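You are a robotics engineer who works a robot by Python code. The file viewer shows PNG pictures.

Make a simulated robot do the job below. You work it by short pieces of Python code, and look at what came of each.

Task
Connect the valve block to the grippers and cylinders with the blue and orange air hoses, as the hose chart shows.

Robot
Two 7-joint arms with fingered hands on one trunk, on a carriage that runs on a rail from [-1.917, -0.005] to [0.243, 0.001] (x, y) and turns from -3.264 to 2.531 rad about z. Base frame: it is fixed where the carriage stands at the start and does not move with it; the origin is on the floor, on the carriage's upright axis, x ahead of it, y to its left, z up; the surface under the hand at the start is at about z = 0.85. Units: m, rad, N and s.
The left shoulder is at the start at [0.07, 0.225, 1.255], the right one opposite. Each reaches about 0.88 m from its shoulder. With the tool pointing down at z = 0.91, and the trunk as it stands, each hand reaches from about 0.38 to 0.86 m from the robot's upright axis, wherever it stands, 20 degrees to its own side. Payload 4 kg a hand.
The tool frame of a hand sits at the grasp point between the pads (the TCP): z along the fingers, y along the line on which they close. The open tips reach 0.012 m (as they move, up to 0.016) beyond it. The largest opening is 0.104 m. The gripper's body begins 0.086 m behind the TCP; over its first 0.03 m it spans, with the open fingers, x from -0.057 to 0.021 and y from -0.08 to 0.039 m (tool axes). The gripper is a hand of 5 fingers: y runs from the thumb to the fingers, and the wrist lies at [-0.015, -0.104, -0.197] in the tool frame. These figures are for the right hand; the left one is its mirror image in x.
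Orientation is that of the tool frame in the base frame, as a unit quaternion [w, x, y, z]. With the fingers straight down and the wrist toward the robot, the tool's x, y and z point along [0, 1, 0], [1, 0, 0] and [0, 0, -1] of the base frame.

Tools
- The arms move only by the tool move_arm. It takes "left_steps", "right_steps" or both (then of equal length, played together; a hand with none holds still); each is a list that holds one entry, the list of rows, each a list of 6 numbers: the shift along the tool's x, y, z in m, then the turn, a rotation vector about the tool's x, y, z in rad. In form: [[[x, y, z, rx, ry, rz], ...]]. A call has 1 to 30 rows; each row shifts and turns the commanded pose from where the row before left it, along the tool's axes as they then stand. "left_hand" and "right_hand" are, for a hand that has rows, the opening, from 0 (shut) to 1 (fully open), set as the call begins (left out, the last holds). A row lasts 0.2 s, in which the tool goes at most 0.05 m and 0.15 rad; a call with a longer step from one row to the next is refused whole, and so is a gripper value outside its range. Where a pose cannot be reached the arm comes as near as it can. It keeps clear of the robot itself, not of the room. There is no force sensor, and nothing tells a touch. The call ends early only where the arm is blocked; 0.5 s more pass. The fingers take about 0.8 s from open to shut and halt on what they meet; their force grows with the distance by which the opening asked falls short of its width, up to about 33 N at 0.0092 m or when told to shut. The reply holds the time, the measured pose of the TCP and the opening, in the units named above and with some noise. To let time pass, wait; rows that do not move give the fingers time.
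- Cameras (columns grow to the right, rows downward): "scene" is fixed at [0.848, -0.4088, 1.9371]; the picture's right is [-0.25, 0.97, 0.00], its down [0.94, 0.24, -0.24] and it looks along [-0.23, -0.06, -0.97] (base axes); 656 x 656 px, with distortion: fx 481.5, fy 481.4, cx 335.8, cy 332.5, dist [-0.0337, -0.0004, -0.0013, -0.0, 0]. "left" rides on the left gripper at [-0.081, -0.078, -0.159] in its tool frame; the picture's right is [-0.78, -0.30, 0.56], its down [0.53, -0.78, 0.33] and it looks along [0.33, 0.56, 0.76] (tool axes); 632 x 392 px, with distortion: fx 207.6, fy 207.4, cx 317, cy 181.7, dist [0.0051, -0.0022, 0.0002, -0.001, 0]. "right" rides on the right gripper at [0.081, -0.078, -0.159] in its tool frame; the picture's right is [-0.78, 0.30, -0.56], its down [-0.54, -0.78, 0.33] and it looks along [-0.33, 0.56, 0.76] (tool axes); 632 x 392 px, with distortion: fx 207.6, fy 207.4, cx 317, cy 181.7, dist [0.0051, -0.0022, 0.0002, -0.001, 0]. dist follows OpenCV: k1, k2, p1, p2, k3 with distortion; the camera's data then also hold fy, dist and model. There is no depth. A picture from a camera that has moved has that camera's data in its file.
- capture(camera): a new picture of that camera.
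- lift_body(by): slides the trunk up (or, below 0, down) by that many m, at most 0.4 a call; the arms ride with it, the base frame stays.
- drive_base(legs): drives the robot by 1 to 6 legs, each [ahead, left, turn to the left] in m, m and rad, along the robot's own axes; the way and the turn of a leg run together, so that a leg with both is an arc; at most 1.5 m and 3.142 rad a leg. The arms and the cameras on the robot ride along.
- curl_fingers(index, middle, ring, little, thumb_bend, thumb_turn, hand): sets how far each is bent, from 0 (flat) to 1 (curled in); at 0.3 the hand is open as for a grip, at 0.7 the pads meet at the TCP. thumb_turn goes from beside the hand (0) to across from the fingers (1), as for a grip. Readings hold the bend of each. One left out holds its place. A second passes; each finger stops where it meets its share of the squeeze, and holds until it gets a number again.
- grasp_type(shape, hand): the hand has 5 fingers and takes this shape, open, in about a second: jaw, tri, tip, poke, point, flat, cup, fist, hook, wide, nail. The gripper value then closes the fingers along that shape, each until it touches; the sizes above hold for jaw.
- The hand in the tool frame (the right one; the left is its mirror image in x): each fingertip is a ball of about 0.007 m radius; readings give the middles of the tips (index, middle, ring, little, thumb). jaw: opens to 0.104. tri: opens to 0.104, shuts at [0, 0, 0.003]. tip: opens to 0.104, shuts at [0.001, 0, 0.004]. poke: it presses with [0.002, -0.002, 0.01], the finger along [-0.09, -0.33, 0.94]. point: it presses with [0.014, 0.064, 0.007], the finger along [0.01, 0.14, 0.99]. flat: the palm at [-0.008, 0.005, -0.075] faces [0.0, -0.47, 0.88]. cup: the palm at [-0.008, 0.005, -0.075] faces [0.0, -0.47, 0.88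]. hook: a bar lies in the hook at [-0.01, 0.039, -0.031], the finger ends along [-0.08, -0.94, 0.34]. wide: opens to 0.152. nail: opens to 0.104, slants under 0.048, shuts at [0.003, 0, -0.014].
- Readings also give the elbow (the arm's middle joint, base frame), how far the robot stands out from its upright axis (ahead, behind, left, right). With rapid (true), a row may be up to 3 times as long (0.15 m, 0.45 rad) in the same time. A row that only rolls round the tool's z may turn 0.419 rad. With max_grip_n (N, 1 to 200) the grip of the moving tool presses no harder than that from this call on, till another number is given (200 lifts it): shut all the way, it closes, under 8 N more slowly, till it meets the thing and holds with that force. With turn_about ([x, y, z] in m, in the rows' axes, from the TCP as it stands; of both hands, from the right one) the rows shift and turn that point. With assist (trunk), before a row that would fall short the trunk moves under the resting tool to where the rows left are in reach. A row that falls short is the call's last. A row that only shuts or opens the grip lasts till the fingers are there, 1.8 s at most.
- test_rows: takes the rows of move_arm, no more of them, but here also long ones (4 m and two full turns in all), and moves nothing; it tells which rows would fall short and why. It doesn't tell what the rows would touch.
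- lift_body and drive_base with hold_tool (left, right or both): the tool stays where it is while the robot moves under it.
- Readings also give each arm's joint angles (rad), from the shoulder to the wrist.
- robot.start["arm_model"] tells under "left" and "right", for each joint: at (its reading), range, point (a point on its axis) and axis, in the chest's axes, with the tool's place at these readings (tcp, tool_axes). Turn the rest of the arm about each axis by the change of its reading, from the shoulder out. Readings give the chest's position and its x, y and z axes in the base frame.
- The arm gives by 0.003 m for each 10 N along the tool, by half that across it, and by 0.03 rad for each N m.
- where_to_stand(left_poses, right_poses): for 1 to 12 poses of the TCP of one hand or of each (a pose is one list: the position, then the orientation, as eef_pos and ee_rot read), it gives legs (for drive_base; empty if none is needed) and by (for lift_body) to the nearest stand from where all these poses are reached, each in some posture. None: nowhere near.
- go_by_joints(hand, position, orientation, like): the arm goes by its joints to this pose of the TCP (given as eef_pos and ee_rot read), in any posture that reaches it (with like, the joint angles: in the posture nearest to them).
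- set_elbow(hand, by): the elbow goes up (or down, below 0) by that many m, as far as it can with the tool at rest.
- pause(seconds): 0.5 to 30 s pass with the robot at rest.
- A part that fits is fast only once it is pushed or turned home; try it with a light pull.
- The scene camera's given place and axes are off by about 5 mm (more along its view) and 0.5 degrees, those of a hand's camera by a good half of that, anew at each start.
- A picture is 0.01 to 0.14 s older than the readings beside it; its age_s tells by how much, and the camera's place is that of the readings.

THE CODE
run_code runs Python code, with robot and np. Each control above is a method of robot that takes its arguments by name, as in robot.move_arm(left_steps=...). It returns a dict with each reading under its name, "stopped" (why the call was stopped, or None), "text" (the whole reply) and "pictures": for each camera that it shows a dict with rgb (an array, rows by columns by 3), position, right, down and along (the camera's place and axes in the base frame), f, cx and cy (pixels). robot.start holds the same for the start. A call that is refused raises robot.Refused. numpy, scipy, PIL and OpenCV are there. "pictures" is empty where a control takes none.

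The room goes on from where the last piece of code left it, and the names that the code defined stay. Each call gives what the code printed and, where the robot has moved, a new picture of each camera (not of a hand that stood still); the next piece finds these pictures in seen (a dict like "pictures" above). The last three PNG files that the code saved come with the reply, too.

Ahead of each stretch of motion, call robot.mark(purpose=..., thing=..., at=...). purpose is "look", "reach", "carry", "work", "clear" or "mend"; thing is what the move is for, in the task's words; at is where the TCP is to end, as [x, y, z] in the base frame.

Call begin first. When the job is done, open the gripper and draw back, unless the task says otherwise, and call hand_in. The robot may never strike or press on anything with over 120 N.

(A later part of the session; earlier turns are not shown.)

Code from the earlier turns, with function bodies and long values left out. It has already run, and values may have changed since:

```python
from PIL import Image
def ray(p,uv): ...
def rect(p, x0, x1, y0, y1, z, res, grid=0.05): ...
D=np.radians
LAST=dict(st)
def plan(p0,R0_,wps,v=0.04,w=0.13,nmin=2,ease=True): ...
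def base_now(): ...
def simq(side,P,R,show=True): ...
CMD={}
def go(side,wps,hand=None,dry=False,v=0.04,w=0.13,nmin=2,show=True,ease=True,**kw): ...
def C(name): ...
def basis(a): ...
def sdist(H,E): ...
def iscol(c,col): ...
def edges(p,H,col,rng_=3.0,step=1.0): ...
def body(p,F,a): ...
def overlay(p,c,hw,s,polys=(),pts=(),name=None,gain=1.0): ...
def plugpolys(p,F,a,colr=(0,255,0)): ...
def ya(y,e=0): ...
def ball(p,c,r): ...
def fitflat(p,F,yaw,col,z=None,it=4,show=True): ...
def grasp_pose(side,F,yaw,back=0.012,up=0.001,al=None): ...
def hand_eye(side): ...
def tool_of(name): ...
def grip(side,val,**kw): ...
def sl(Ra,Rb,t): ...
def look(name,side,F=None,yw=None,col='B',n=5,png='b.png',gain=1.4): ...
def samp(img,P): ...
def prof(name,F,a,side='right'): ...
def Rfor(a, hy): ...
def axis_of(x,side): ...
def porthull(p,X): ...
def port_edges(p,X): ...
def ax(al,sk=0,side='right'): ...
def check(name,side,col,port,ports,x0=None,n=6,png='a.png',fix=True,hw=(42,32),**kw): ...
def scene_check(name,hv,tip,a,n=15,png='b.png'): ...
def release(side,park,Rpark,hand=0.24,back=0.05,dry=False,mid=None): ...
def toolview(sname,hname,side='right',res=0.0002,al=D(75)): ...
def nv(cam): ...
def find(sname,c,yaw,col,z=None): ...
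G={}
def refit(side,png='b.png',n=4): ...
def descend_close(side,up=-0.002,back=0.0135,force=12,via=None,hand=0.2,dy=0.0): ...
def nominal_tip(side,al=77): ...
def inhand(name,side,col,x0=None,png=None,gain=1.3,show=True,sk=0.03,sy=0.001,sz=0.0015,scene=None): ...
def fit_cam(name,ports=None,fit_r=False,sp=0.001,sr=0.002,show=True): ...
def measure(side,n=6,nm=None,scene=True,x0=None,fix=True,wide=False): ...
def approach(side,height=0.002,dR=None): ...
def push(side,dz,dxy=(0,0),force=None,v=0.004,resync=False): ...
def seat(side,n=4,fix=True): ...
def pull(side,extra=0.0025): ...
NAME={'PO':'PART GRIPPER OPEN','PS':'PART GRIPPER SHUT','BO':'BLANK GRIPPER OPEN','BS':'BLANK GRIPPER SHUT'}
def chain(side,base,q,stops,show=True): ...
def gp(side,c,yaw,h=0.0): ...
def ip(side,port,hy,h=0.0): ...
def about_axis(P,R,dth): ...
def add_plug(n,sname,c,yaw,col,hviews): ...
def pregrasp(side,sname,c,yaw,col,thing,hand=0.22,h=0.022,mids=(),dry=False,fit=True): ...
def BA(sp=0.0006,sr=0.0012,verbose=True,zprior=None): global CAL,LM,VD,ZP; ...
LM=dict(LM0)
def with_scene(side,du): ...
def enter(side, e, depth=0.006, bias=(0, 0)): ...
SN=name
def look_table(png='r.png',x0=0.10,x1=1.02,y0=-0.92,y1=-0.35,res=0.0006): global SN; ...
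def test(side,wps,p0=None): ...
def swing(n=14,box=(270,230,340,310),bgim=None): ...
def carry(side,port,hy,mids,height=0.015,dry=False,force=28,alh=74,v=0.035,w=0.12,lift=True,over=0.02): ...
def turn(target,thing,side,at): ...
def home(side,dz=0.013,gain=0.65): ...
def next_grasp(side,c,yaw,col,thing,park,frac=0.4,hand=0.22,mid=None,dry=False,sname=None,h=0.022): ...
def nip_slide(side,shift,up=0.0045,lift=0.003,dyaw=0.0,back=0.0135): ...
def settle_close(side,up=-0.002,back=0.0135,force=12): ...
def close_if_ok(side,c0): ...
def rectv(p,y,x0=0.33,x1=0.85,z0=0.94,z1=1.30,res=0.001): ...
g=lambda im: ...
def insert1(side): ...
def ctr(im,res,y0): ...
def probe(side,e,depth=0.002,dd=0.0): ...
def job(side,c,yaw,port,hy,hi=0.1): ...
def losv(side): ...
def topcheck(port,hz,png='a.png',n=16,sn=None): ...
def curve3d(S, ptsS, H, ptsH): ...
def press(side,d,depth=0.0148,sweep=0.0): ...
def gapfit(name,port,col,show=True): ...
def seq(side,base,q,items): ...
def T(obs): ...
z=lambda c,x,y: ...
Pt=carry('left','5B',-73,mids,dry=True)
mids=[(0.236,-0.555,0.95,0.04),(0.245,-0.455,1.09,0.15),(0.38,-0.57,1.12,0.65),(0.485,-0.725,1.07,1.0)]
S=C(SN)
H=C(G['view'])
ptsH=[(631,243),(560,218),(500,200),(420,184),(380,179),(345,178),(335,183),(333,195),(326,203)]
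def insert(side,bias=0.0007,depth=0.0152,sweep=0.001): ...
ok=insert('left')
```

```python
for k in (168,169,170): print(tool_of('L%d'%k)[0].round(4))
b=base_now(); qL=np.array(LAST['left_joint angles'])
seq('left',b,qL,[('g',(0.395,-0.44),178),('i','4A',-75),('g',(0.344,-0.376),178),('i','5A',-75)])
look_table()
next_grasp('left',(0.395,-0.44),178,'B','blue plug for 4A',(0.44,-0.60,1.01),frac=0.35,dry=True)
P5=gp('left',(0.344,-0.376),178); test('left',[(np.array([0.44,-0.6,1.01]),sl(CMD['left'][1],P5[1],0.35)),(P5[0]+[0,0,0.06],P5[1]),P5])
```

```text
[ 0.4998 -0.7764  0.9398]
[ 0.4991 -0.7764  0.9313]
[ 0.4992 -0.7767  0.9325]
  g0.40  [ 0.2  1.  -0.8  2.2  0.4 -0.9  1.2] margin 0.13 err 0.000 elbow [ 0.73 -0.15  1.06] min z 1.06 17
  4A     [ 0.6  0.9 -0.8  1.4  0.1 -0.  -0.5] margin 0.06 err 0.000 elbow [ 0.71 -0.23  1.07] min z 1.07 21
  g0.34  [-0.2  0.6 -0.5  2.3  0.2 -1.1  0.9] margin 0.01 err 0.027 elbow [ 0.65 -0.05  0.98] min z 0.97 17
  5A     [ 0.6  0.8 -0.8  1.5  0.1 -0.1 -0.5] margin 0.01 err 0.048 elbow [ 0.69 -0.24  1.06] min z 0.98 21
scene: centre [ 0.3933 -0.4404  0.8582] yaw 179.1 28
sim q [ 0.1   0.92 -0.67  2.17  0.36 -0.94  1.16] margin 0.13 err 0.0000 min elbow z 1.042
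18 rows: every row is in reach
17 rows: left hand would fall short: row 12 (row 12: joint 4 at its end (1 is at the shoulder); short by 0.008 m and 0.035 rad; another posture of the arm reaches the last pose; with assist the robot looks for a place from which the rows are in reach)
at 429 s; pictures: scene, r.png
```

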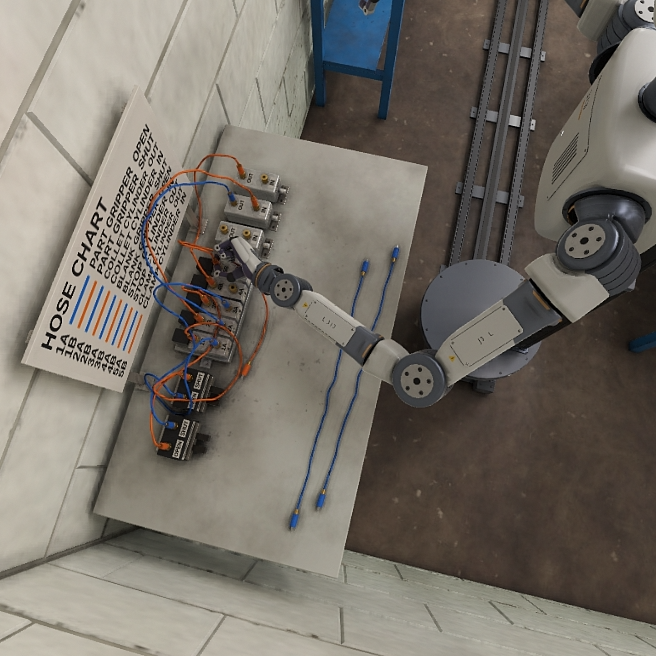

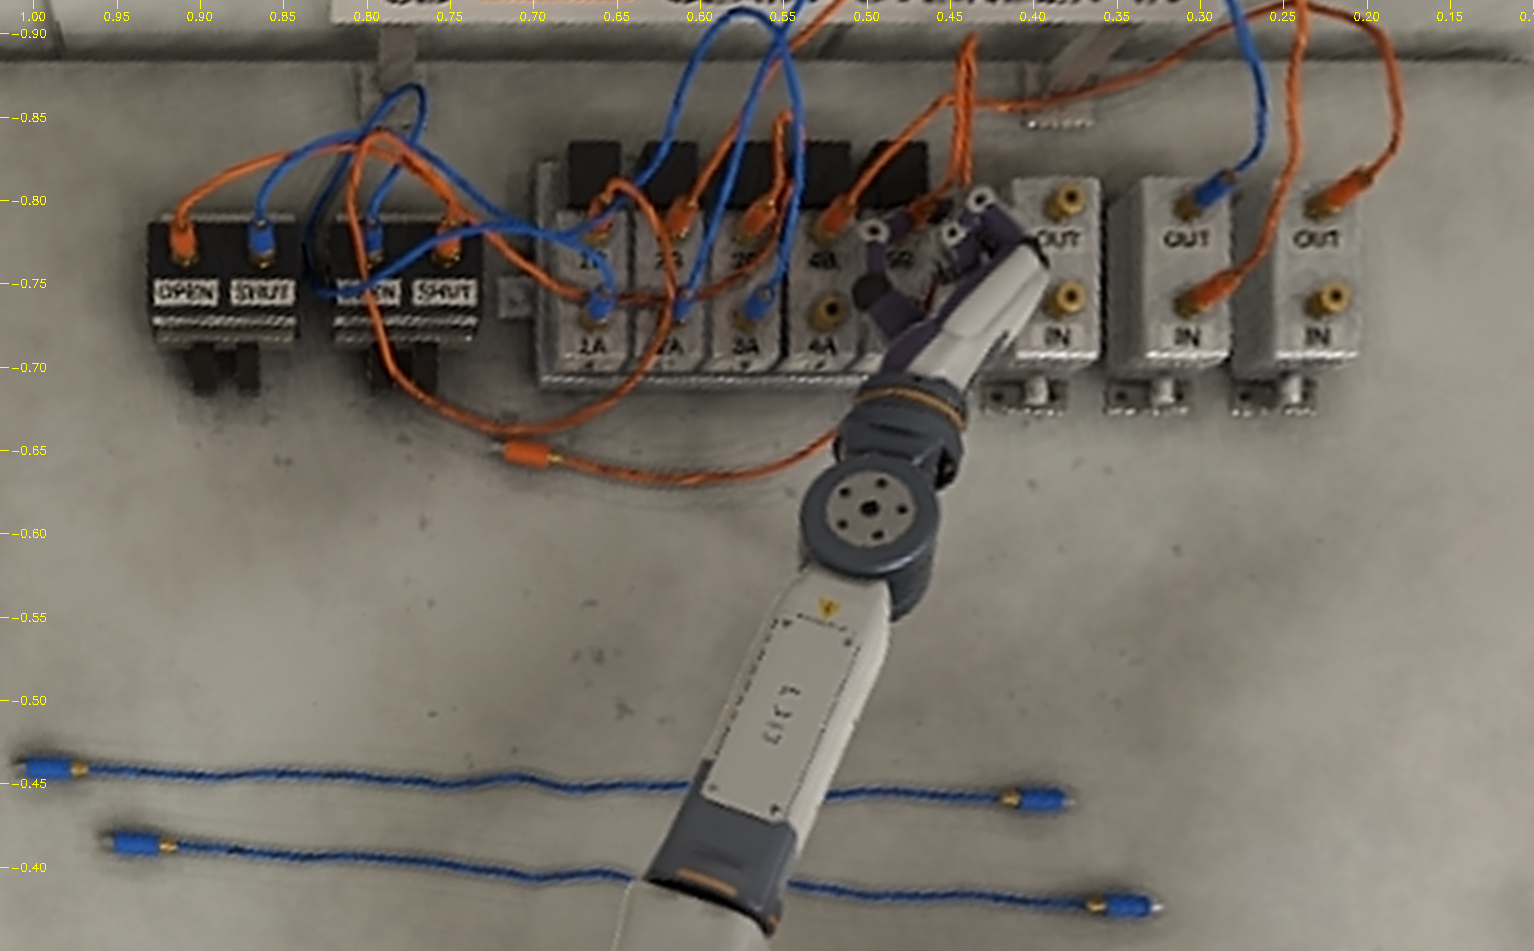

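```python
next_grasp('left',(0.3933,-0.4404),179,'B','blue plug for 4A',(0.44,-0.60,1.0),frac=0.4,hand=0.2)
look_table()
```

```text
scene: centre [ 0.3931 -0.4404  0.8582] yaw 179.6 28
left t 432.1 [0.4407, -0.6013, 0.9973] elbow [0.7185, -0.2311, 1.0899] q [ 0.61  0.96 -0.84  2.11  0.22 -0.96  0.28]
left t 435.0 pos [ 0.3897 -0.4413  0.8619] err mm [-1.7  0.1 -5.2] rot err [-0.0066 -0.0033  0.0048] gap 0.0216 elbow [0.7167, -0.1306, 1.0352] q [0.07, 0.9, -0.6, 2.22, 0.38, -1.01, 1.13]
tool [ 0.3896 -0.4418  0.8611] vs cmd mm [-1.8 -0.5 -6. ] rot [-0.0043 -0.001   0.005 ] tips [[0.3926, -0.4597, 0.8756], [0.392, -0.423, 0.8763]]
F [ 0.3834 -0.4384  0.8582] yaw 178.3 centre in tool [ 7.1 -3.1  0.5]
at 435 s; pictures: scene, left, b.png, r.png
```

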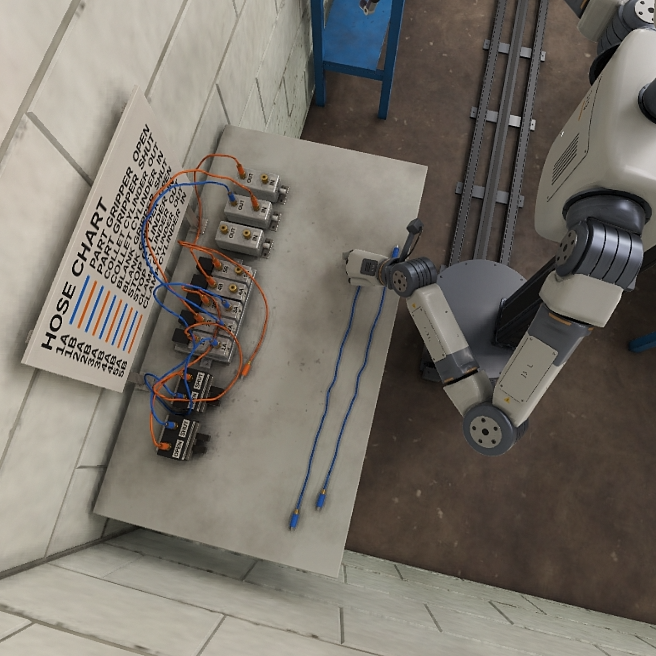

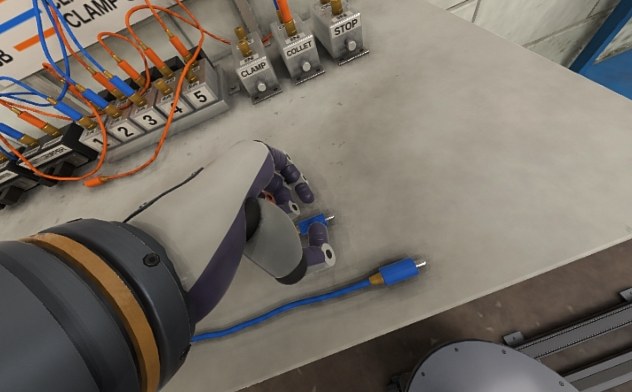

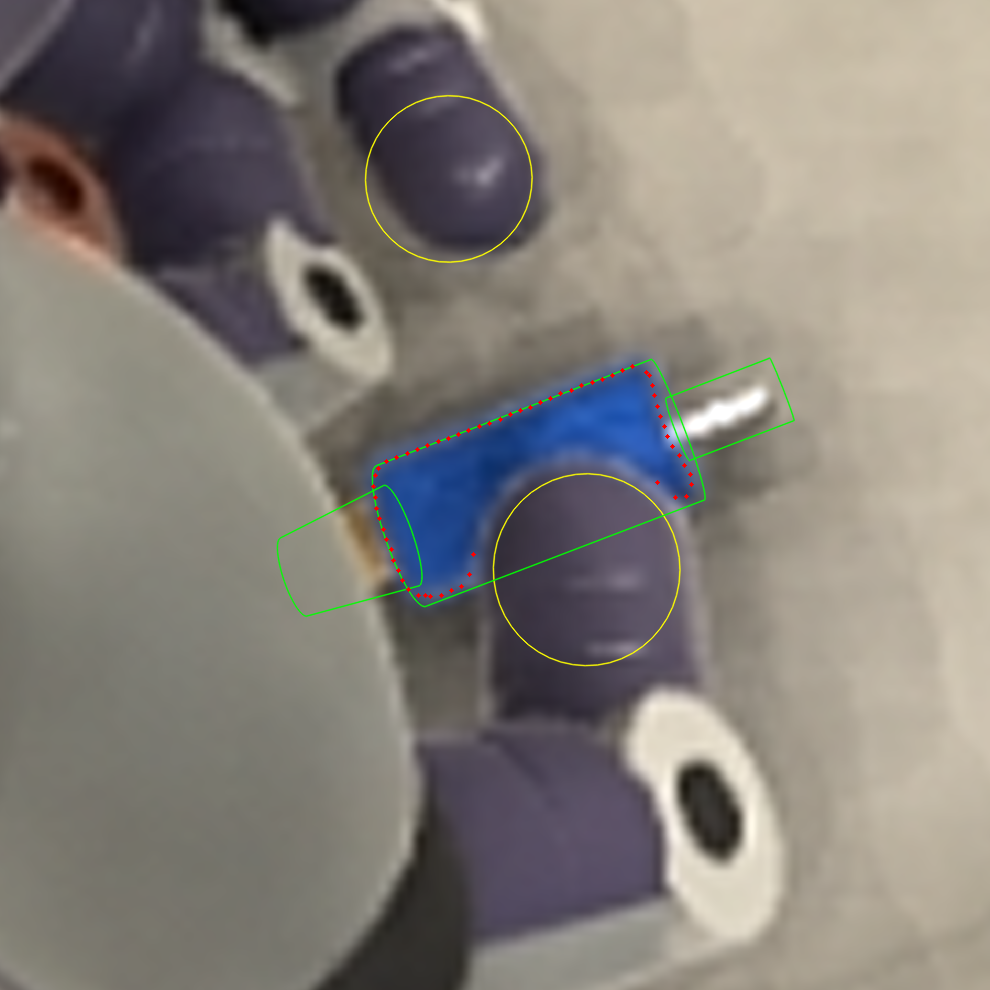

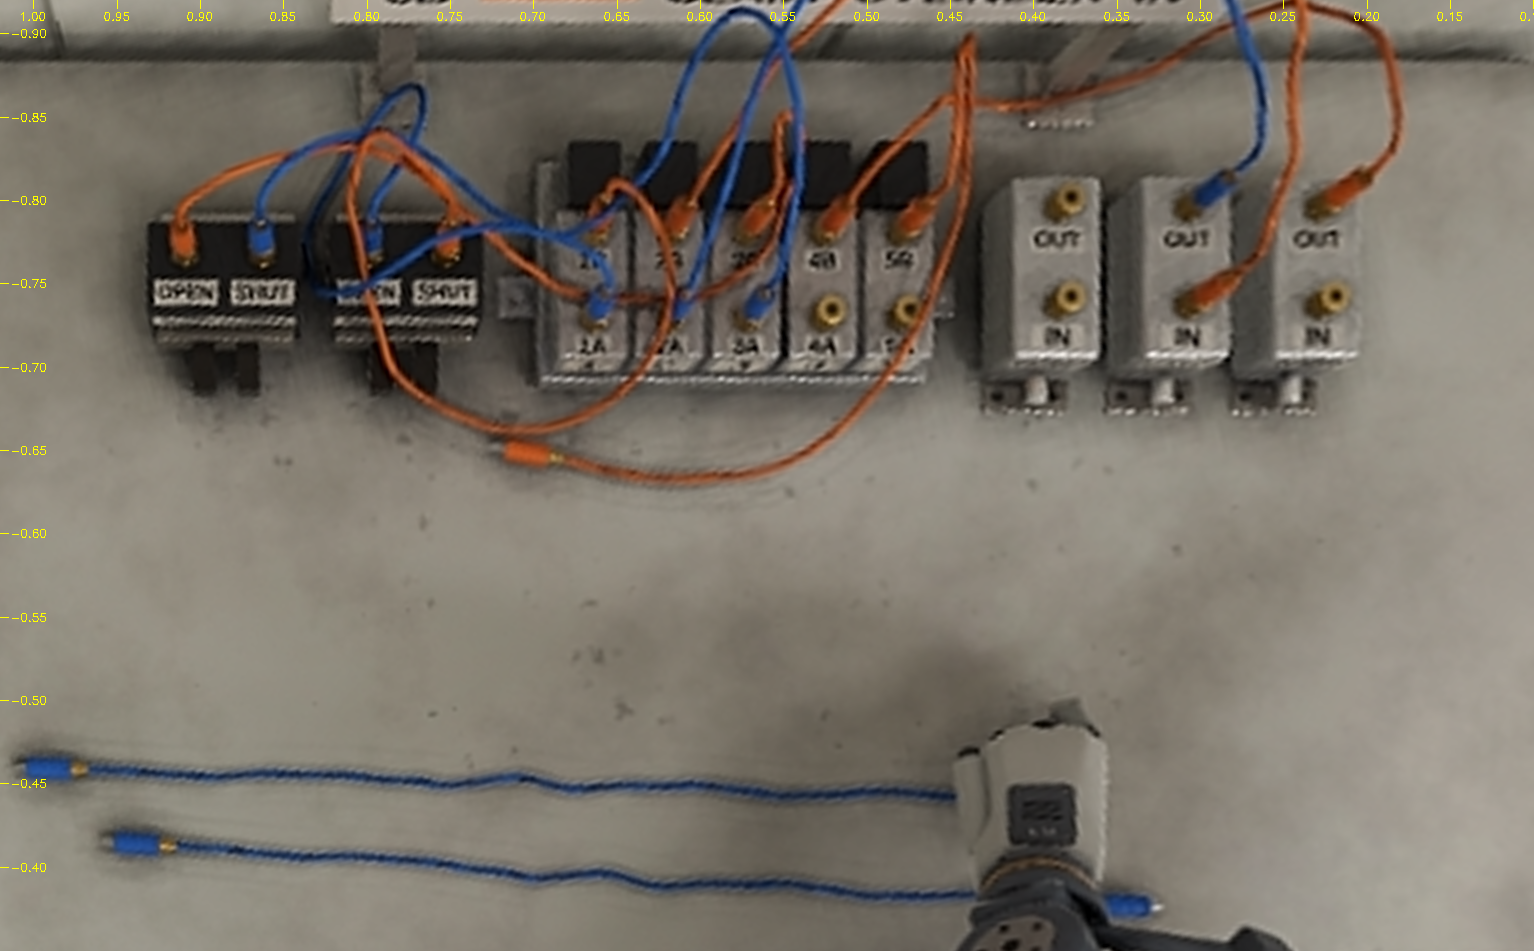

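```python
Pg,Rgp=grasp_pose('left',G['F'],G['yaw'],back=0.0135,up=-0.002)
descend_close('left',via=[(Pg+[0,0,0.010],Rgp)])
```

```text
left t 436.0 pos [ 0.3949 -0.4395  0.8446] err mm [0.5 0.2 2.5] rot err [ 0.0027  0.0026 -0.0004] gap 0.0216 elbow [0.7239, -0.1267, 1.0363] q [0.05, 0.91, -0.61, 2.17, 0.39, -0.94, 1.09]
t 437.6 gap 0.007 tips [[-0.0043, 0.0097, -0.0143], [-0.0026, -0.013, -0.0165]] pos [0.3949, -0.44, 0.8447]
tool [ 0.3931 -0.441   0.8446] vs cmd mm [-1.3 -1.3  2.4] rot [ 0.002   0.0014 -0.0003] tips [[0.3937, -0.4508, 0.8595], [0.3968, -0.4282, 0.861]]
F [ 0.3825 -0.4378  0.8582] yaw 175.8 centre in tool [ -2.8  -2.4 -13.4]
at 438 s; pictures: scene, left, b.png
```

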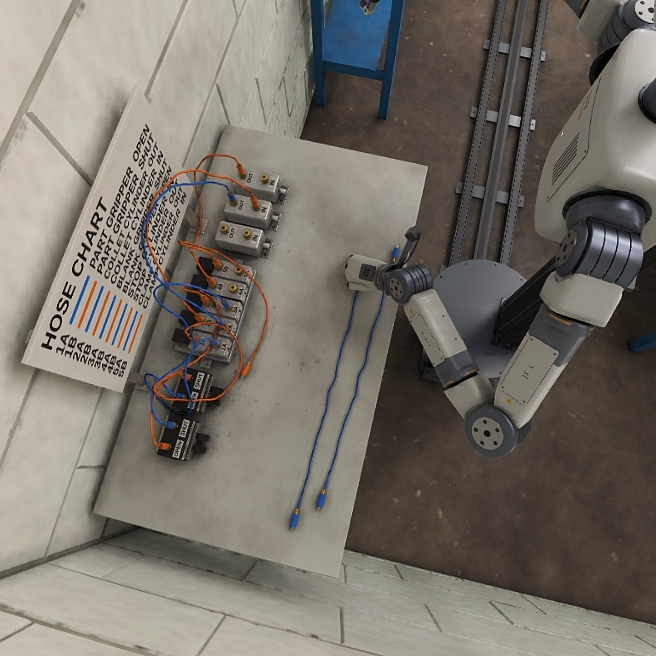

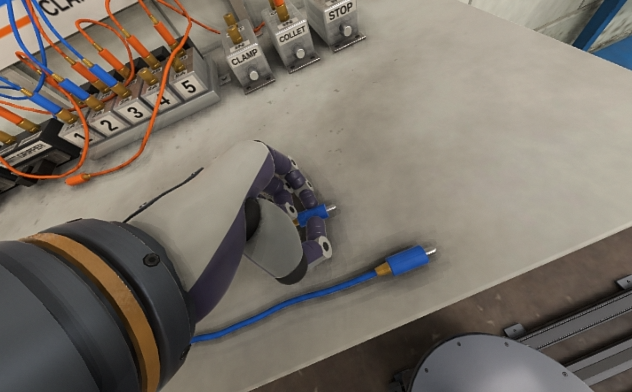

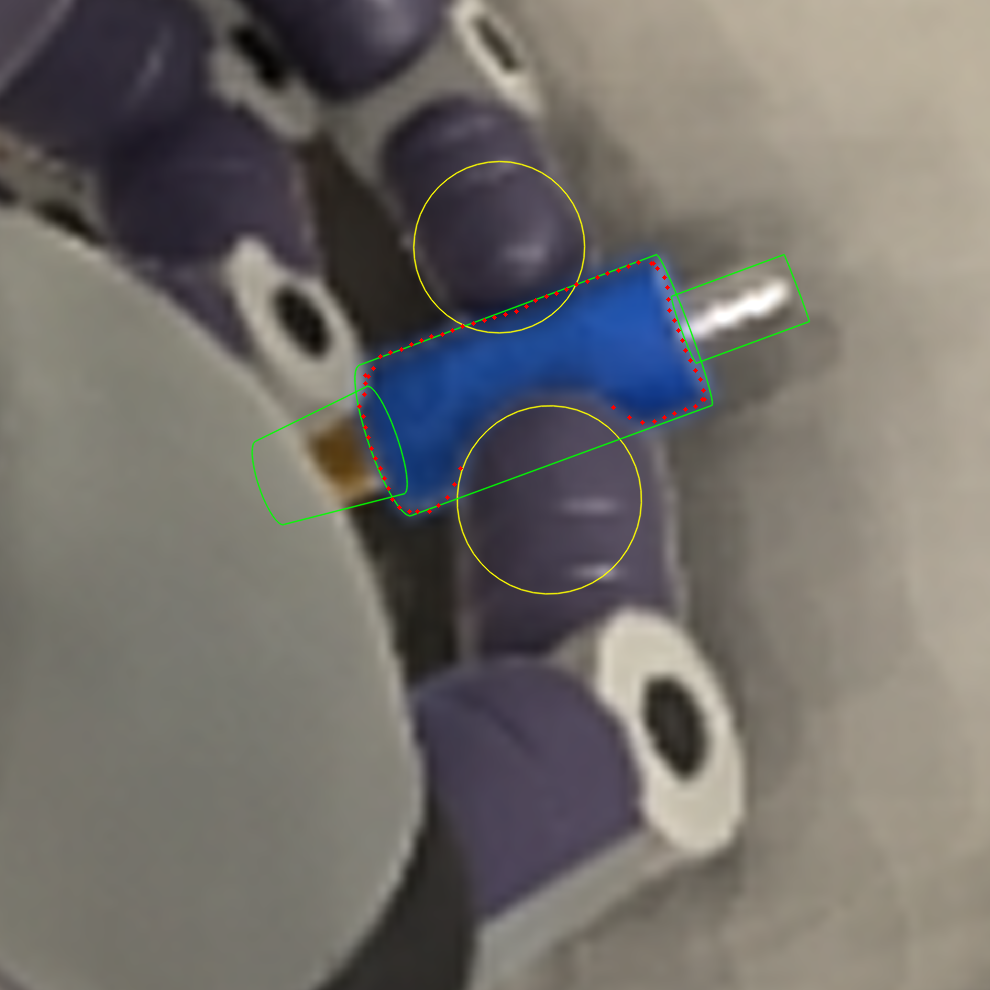

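```python
mids=[(0.39,-0.49,0.95,0.1),(0.395,-0.585,1.09,0.5),(0.48,-0.675,1.08,0.92),(0.54,-0.724,1.025,1.0)]
Pt=carry('left','4A',-75,mids,dry=True); print(Pt)
```

```text
sim q [ 0.66  0.95 -0.92  1.48  0.05 -0.07 -0.34] margin 0.24 err 0.0000 min elbow z 1.042
22 rows: every row is in reach
[ 0.54220136 -0.72988723  0.95751769]
at 438 s; pictures: scene
```

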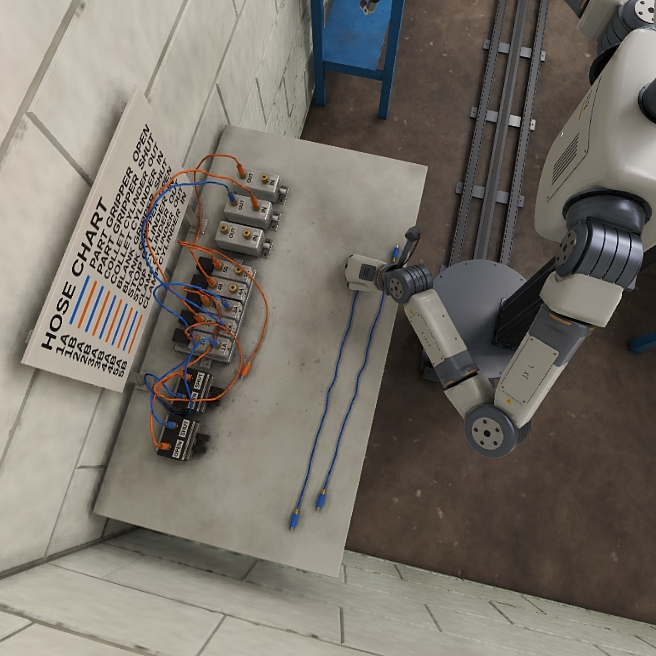

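```python
robot.mark(purpose='carry',thing='blue plug to 4A',at=Pt.round(3).tolist())
carry('left','4A',-75,mids)
e=measure('left',wide=True)
look_table()
```

```text
left t 442.7 pos [ 0.5442 -0.7309  0.9583] err mm [ 2.  -1.   0.8] rot err [0.0049 0.0013 0.0006] gap 0.0049 elbow [0.7211, -0.2369, 1.0966] q [0.66, 0.95, -0.92, 1.48, 0.2, -0.07, -0.48]
L173 cam fix [ 0.6 -0.6 -3.6 -1.9 -0.6  2.4] bias 0.17 {'c2i': (16, 0.23), 'c1o': (27, 0.13), 'c1i': (22, 0.45), '5B': (17, 0.21), '5A': (26, 0.56), '4B': (9, 0.13), '4A': (23, 0.35), '3A': (12, 0.2), '2B': (11, 0.11), '2A': (11, 0.33), '1B': (16, 0.16), '1A': (17, 0.51)}
L173 centre [ -1.5  -1.1 -11.2] alpha 79.0 skew 0.7 bias -0.37 tip [-23.4  -0.8  -7. ] tips [[-4.5, 9.0, -12.3], [-2.9, -11.9, -14.8]] axis [-0.037  0.086 -0.996] cost 8
tool vs cmd [ 0.8 -1.2  2. ] | tip - port [ 0.4 -3.1 18.4] lateral 1.0 depth 2.9 gap 0.0049
at 443 s; pictures: scene, left, a.png, r.png
```

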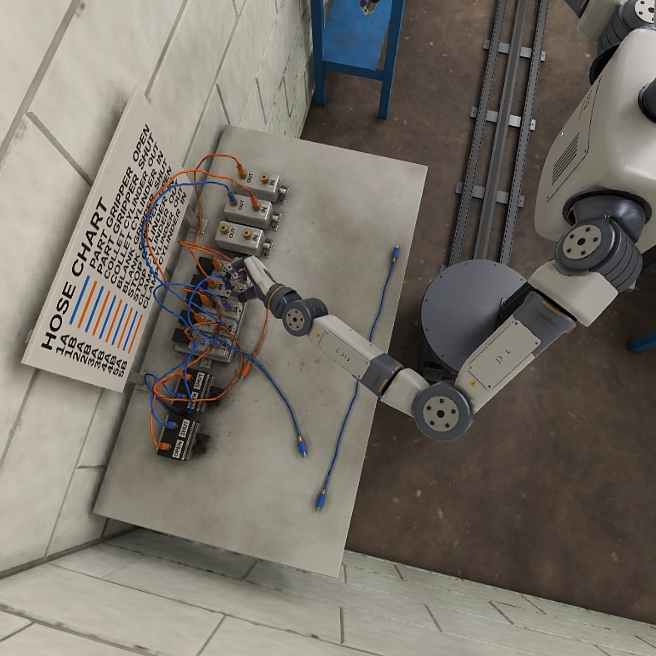

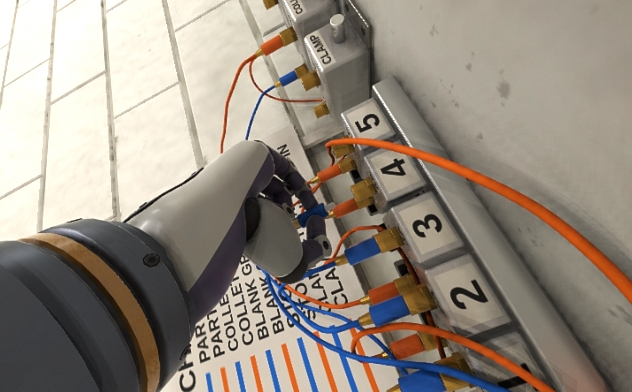

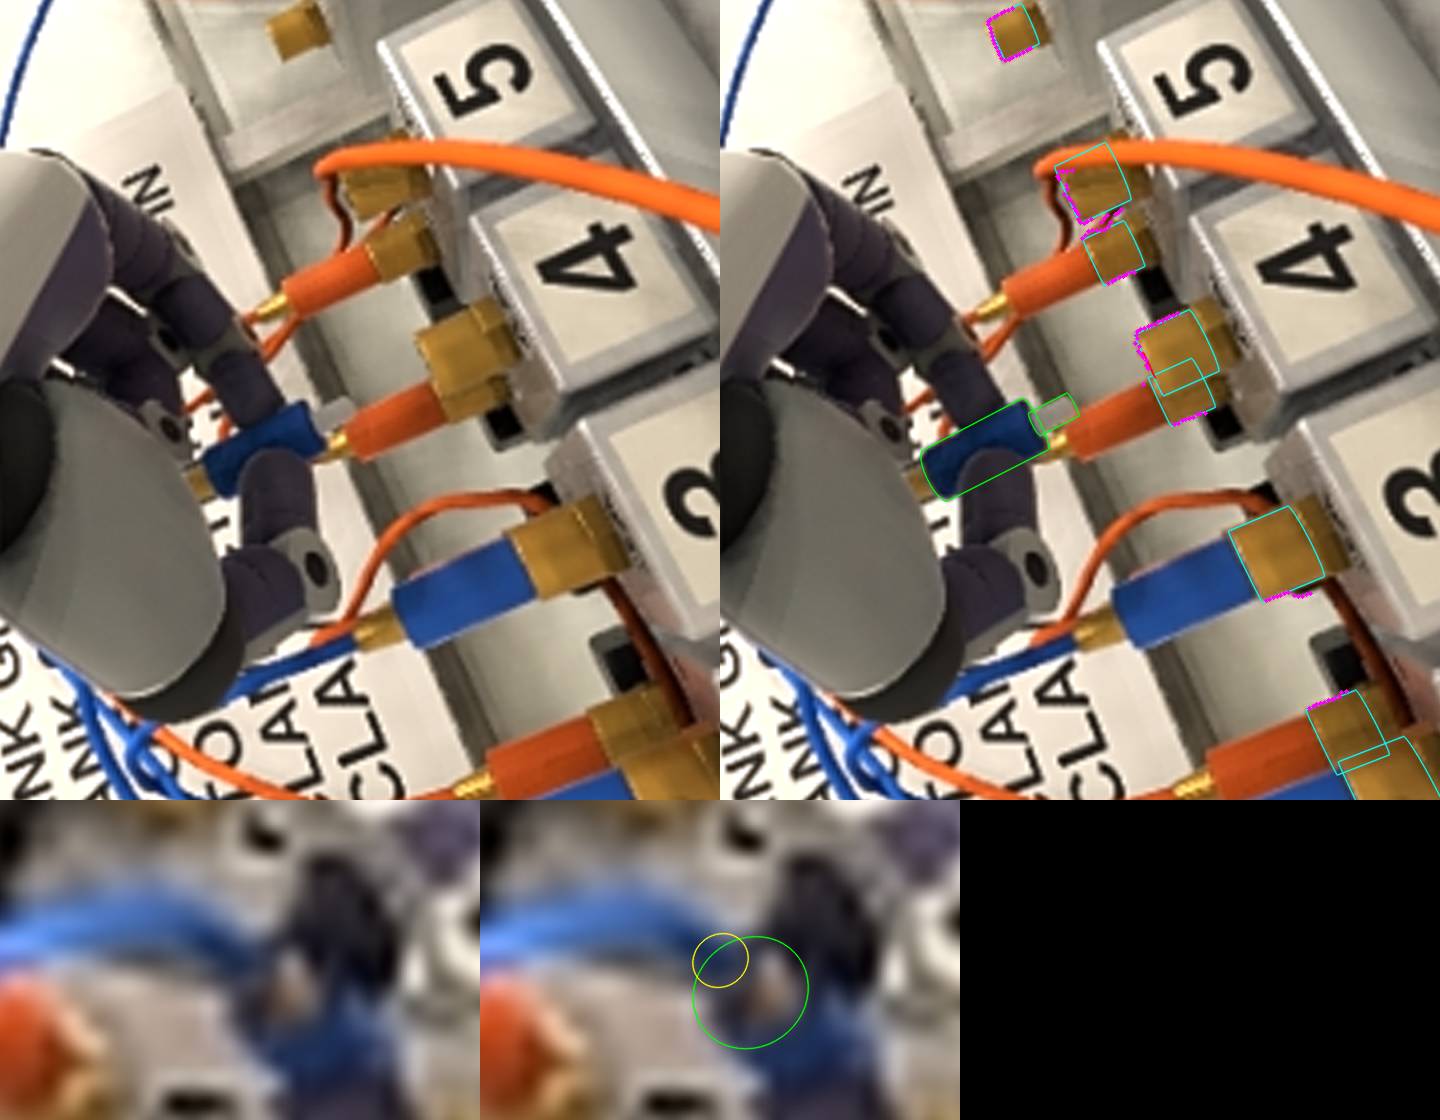

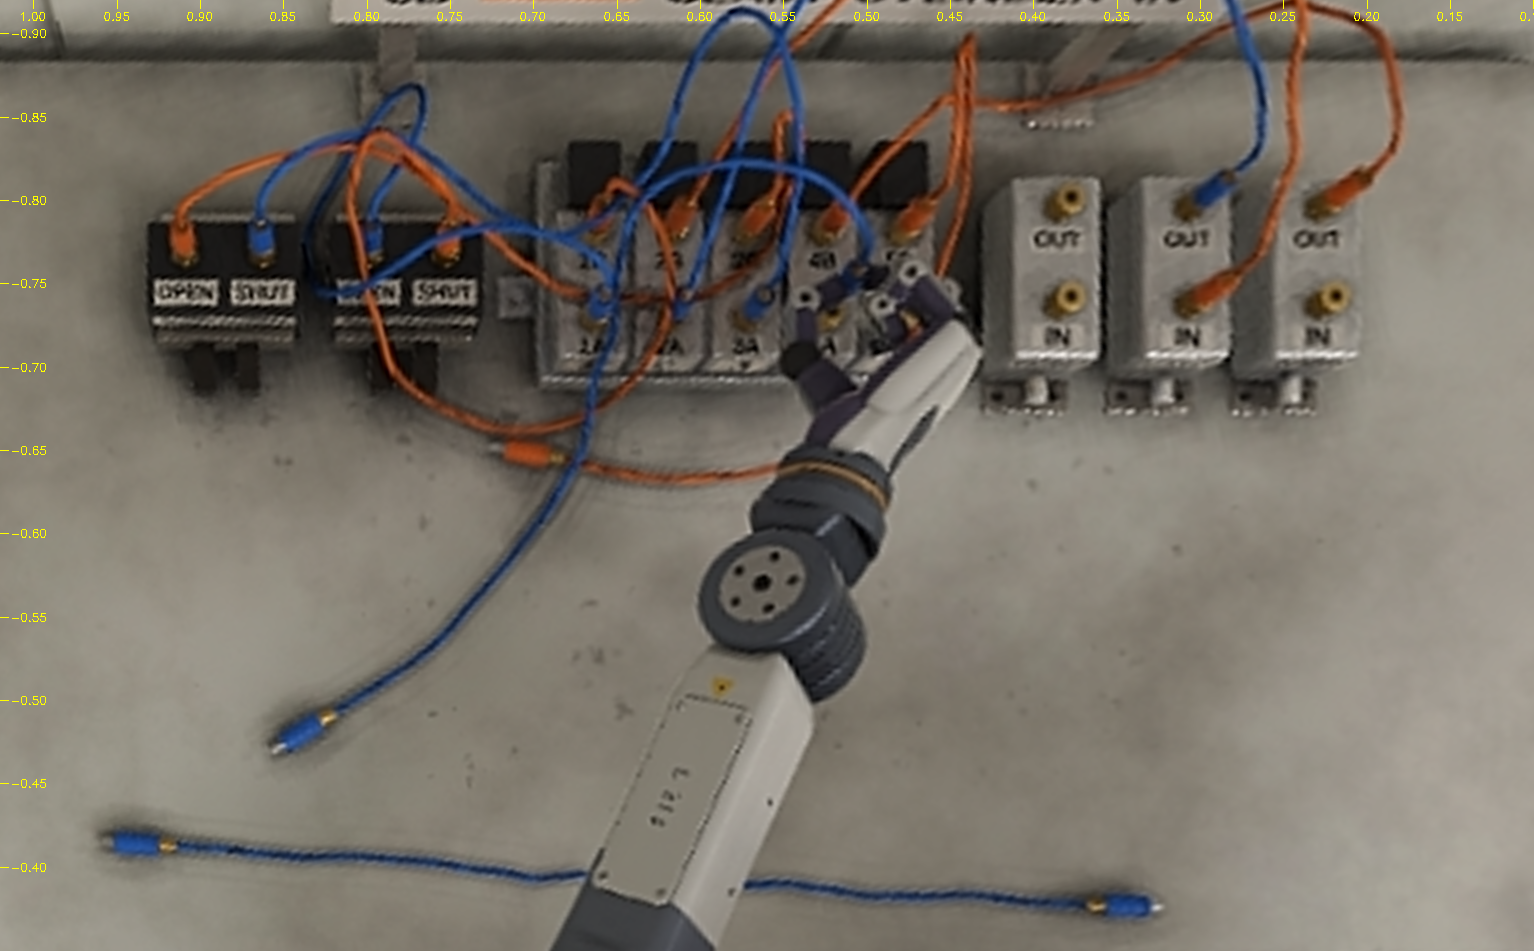

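```python
ok=insert('left'); print(ok)
```

```text
left t 443.8 pos [ 0.5426 -0.7273  0.9446] err mm [-0.1  0.   0.5] rot err [-0.0006  0.0011  0.0038] gap 0.005 elbow [0.7145, -0.2317, 1.0877] q [0.61, 0.93, -0.88, 1.46, 0.18, -0.05, -0.5]
L174 cam fix [ 0.6 -3.5 -2.  -1.  -0.2  2.7] bias 0.11 {'c3i': (29, 0.18), 'c1o': (27, 0.1), 'c1i': (22, 0.41), '5B': (15, 0.14), '5A': (19, 0.33), '4A': (28, 0.3), '3A': (12, 0.07), '2B': (10, 0.06), '2A': (15, 0.43), '1A': (10, 0.26)}
L174 centre [ -0.7  -0.4 -10.3] alpha 75.7 skew 1.0 bias -0.49 tip [-22.2   0.   -4.8] tips [[-4.5, 9.0, -12.3], [-2.9, -11.9, -14.8]] axis [-0.026  0.031 -0.999] cost 14
tool vs cmd [-1.8  0.3  1.9] | tip - port [-1.8 -1.5  5.4] lateral -1.5 depth 1.8 gap 0.005
depth now 1.8, by first fit -0.7 -> 1.5
L175 cam fix [ 0.6 -1.  -4.3 -1.2  0.1  2.1] bias 0.11 {'c3i': (29, 0.2), 'c2i': (9, 0.18), 'c1o': (26, 0.12), 'c1i': (25, 0.45), '5B': (13, 0.1), '5A': (22, 0.11), '4A': (29, 0.24), '3A': (14, 0.11), '2B': (10, 0.09), '2A': (17, 0.3), '1A': (9, 0.17)}
L175 centre [ -0.8  -0.5 -10.9] alpha 75.1 skew 0.3 bias -0.47 tip [-22.3  -0.4  -5.2] tips [[-2.9, 9.5, -13.0], [-2.9, -11.9, -14.8]] axis [-0.009  0.018 -1.   ] cost 9
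tool vs cmd [-0.1 -0.1  2.4] | tip - port [ 0.2 -0.  -1.9] lateral 0.2 depth 0.0 gap 0.0049
L176 gap at port mm 0.5, side -0.4, lean -6.2 deg tool vs cmd [-2.2 -0.6  8.3] gap 0.0035
L177 gap at port mm 0.6, side -0.5, lean -2.9 deg tool vs cmd [-0.6 -0.5 -2. ] gap 0.0036
holds
True
at 446 s; pictures: scene, left, b.png, a.png
```

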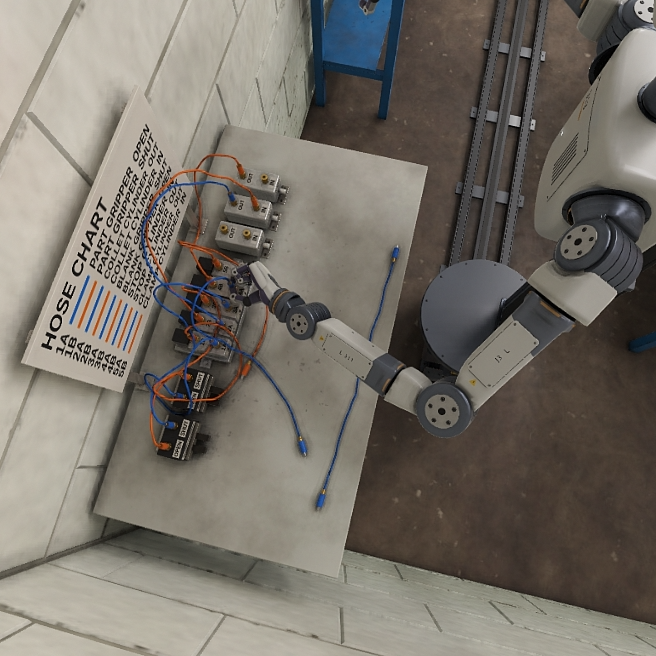

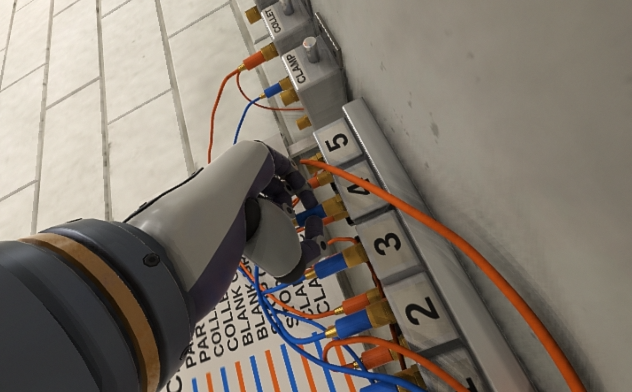

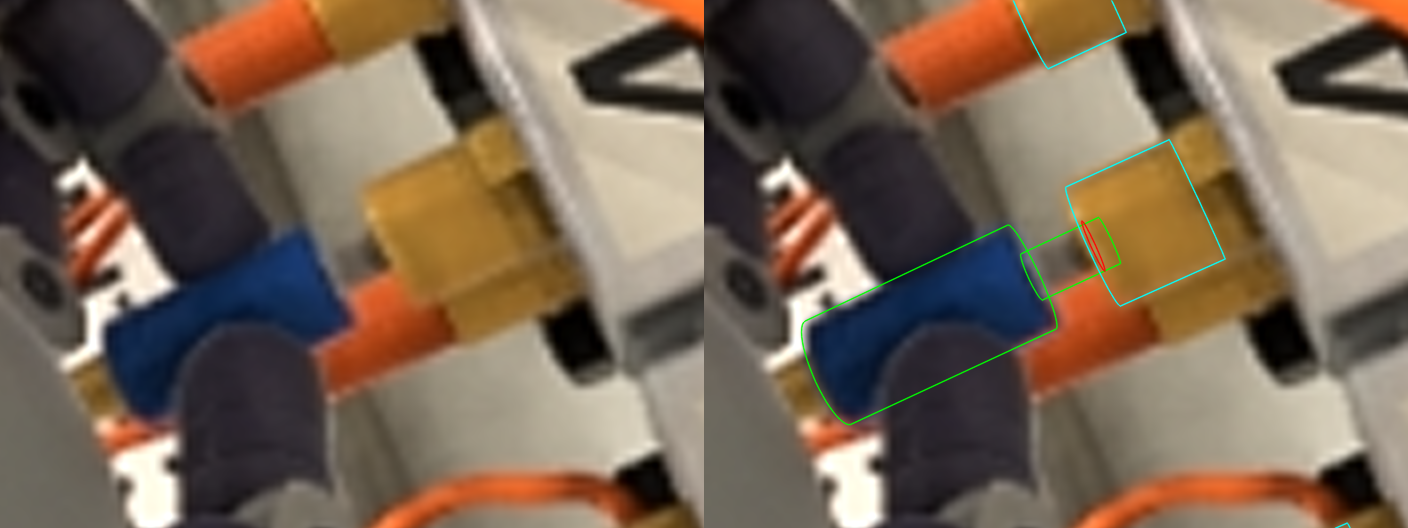

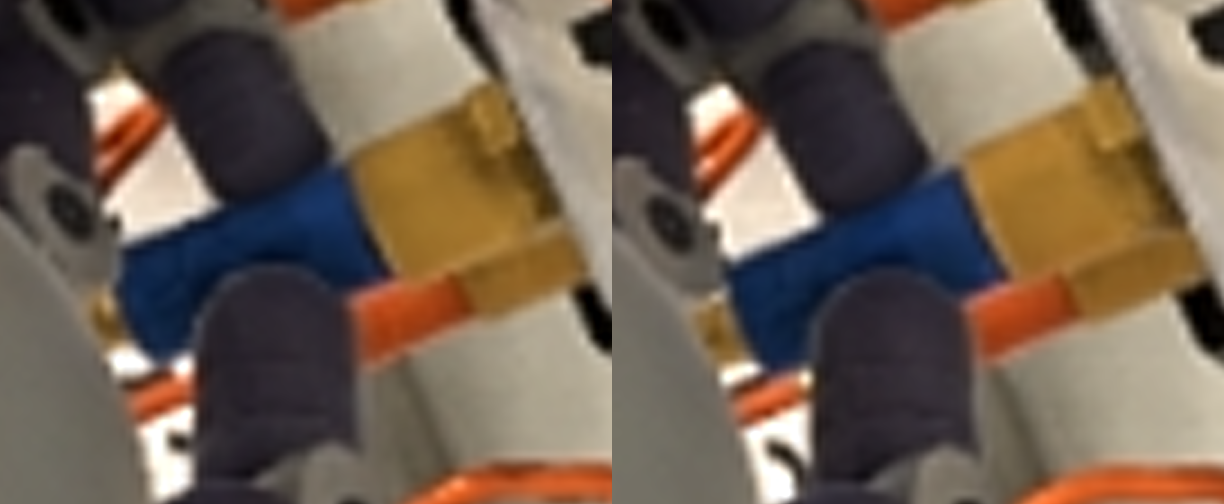

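```python
look_table()
F,yw=find(SN,(0.344,-0.376),D(175),'B'); Pg,Rgp=grasp_pose('left',F,yw,back=0.0135); P_,R_=CMD['left']; hh=R_[:,2].copy(); hh[2]=0; hh/=np.linalg.norm(hh)
park=np.array([0.46,-0.60,0.97]); Rp=sl(R_,Rgp,0.45)
mids5=[(np.array([0.39,-0.49,0.915]),sl(R_,Rgp,0.92)),(Pg+[0.008,-0.02,0.035],Rgp)]
wp=[(P_-0.02*hh+[0,0,0.004],R_),(P_-0.05*hh+[0,0,0.03],R_),(park,Rp)]+mids5+[(Pg+[0,0,0.02],Rgp),(Pg,Rgp)]
rows,P,R=plan(P_,R_,wp); simq('left',P,R); test('left',wp)
I=ip('left','5A',-75,-0.01)
wp2=wp+[(Pg+[0,-0.003,0.02],Rgp),(np.array([0.345,-0.44,0.91]),Rgp),(np.array([0.37,-0.54,1.0]),sl(Rgp,I[1],0.3)),(np.array([0.46,-0.64,1.04]),sl(Rgp,I[1],0.85)),(I[0]+[0,0,0.06],I[1]),I]
rows,P,R=plan(P_,R_,wp2); simq('left',P,R)
sv=CMD['left']
try: test('left',wp2)
except Exception as ex: print(ex)
```

```text
scene: centre [ 0.3413 -0.3767  0.8582] yaw 177.0 28
sim q [-0.22  0.59 -0.46  2.31  0.19 -1.11  0.88] margin 0.16 err 0.0000 min elbow z 0.969
20 rows: every row is in reach
sim q [ 0.58  0.83 -0.84  1.48 -0.02 -0.13 -0.38] margin 0.14 err 0.0000 min elbow z 0.968
44 rows: every row is in reach
at 446 s; pictures: scene, r.png
```

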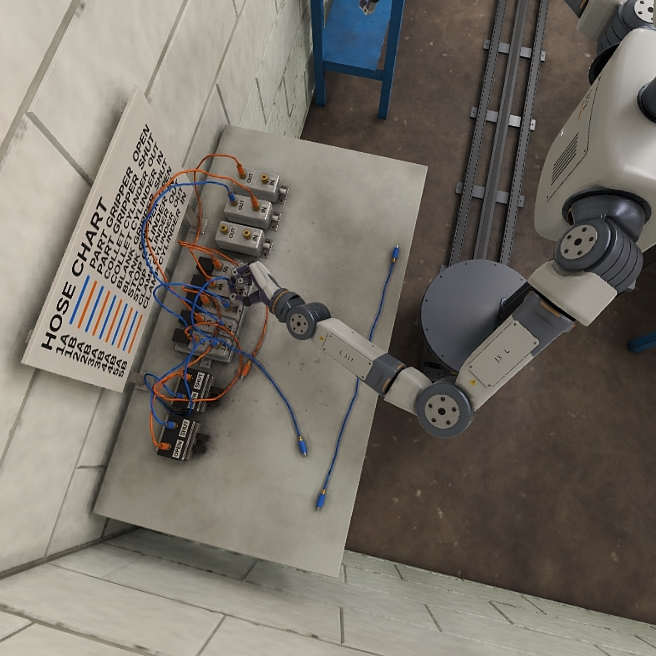

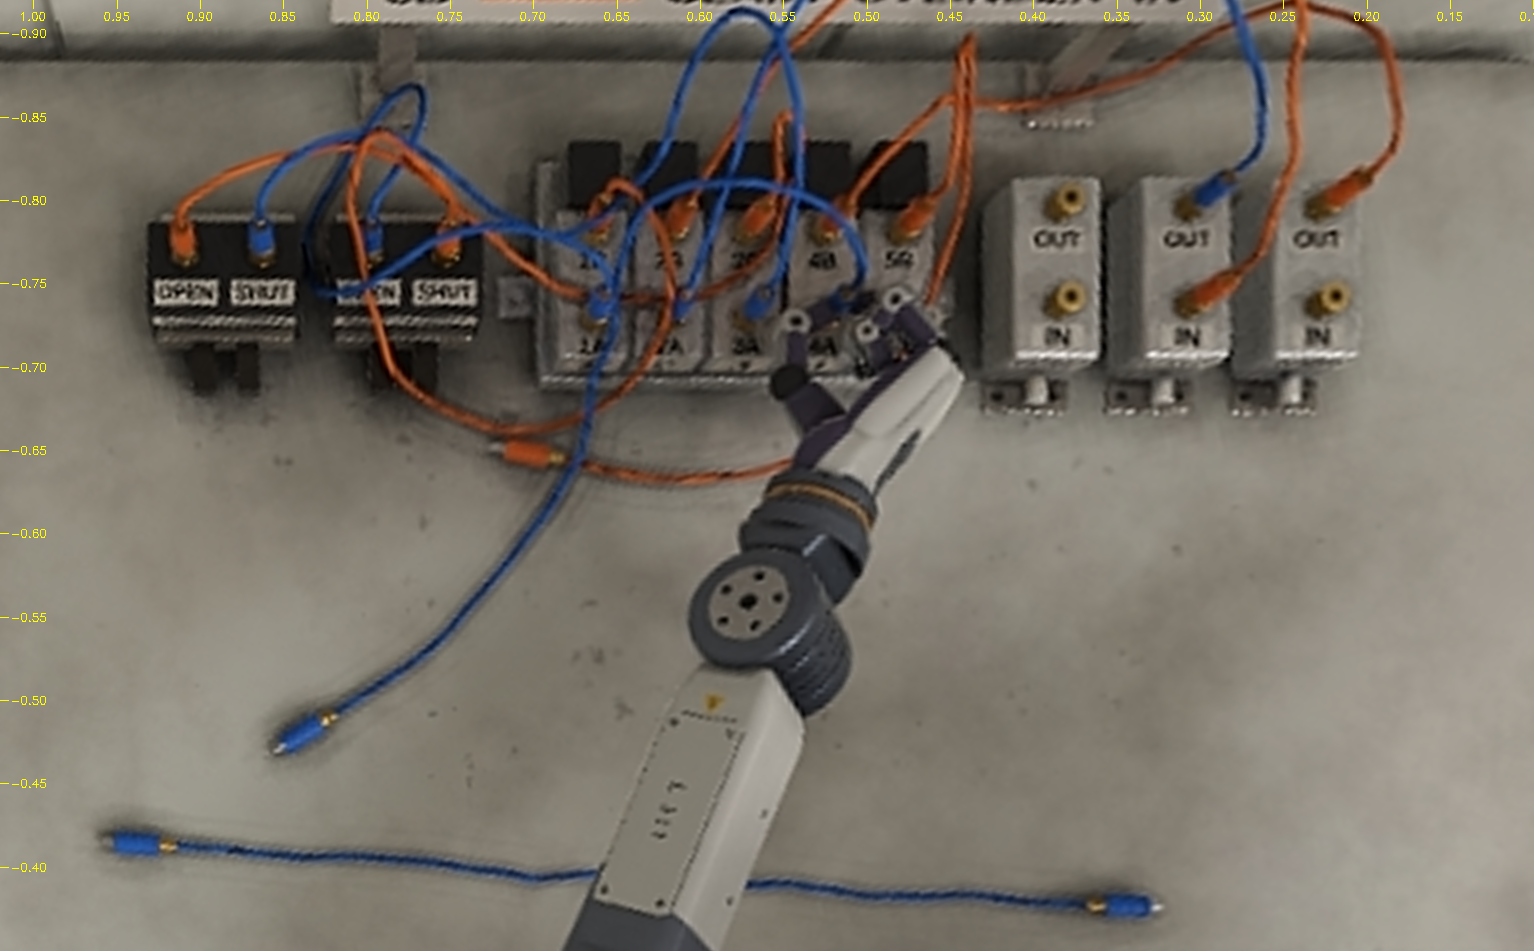

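```python
robot.mark(purpose='clear',thing='plug in 4A',at=park.tolist())
release('left',park,Rp,hand=0.2)
G.update(F=F+[0.002,0.002,0],yaw=yw,col='B')
robot.mark(purpose='reach',thing='blue plug for 5A',at=Pg.round(3).tolist())
go('left',mids5+[(Pg+[0.002,0.002,0.022],Rgp)],hand=0.2); refit('left'); look_table()
```

```text
left t 450.0 [0.4614, -0.6009, 0.9679] elbow [0.6916, -0.1926, 1.0306] q [ 0.32  0.81 -0.46  2.05  0.36 -0.93 -0.01]
left t 452.8 pos [ 0.3431 -0.3776  0.8635] err mm [ 1.5 -2.  -3.6] rot err [ 0.0014 -0.0034  0.0037] gap 0.0217 elbow [0.6157, -0.0319, 0.9547] q [-0.26, 0.48, -0.35, 2.37, 0.22, -1.21, 0.74]
tool [ 0.3431 -0.3756  0.8634] vs cmd mm [ 1.5 -0.  -3.8] rot [-0.0001 -0.0055  0.0012] tips [[0.345, -0.3935, 0.8768], [0.3463, -0.3574, 0.8783]]
F [ 0.332  -0.3737  0.8582] yaw 179.3 centre in tool [ 3.2 -1.8  4.4]
at 453 s; pictures: scene, left, b.png, r.png
```

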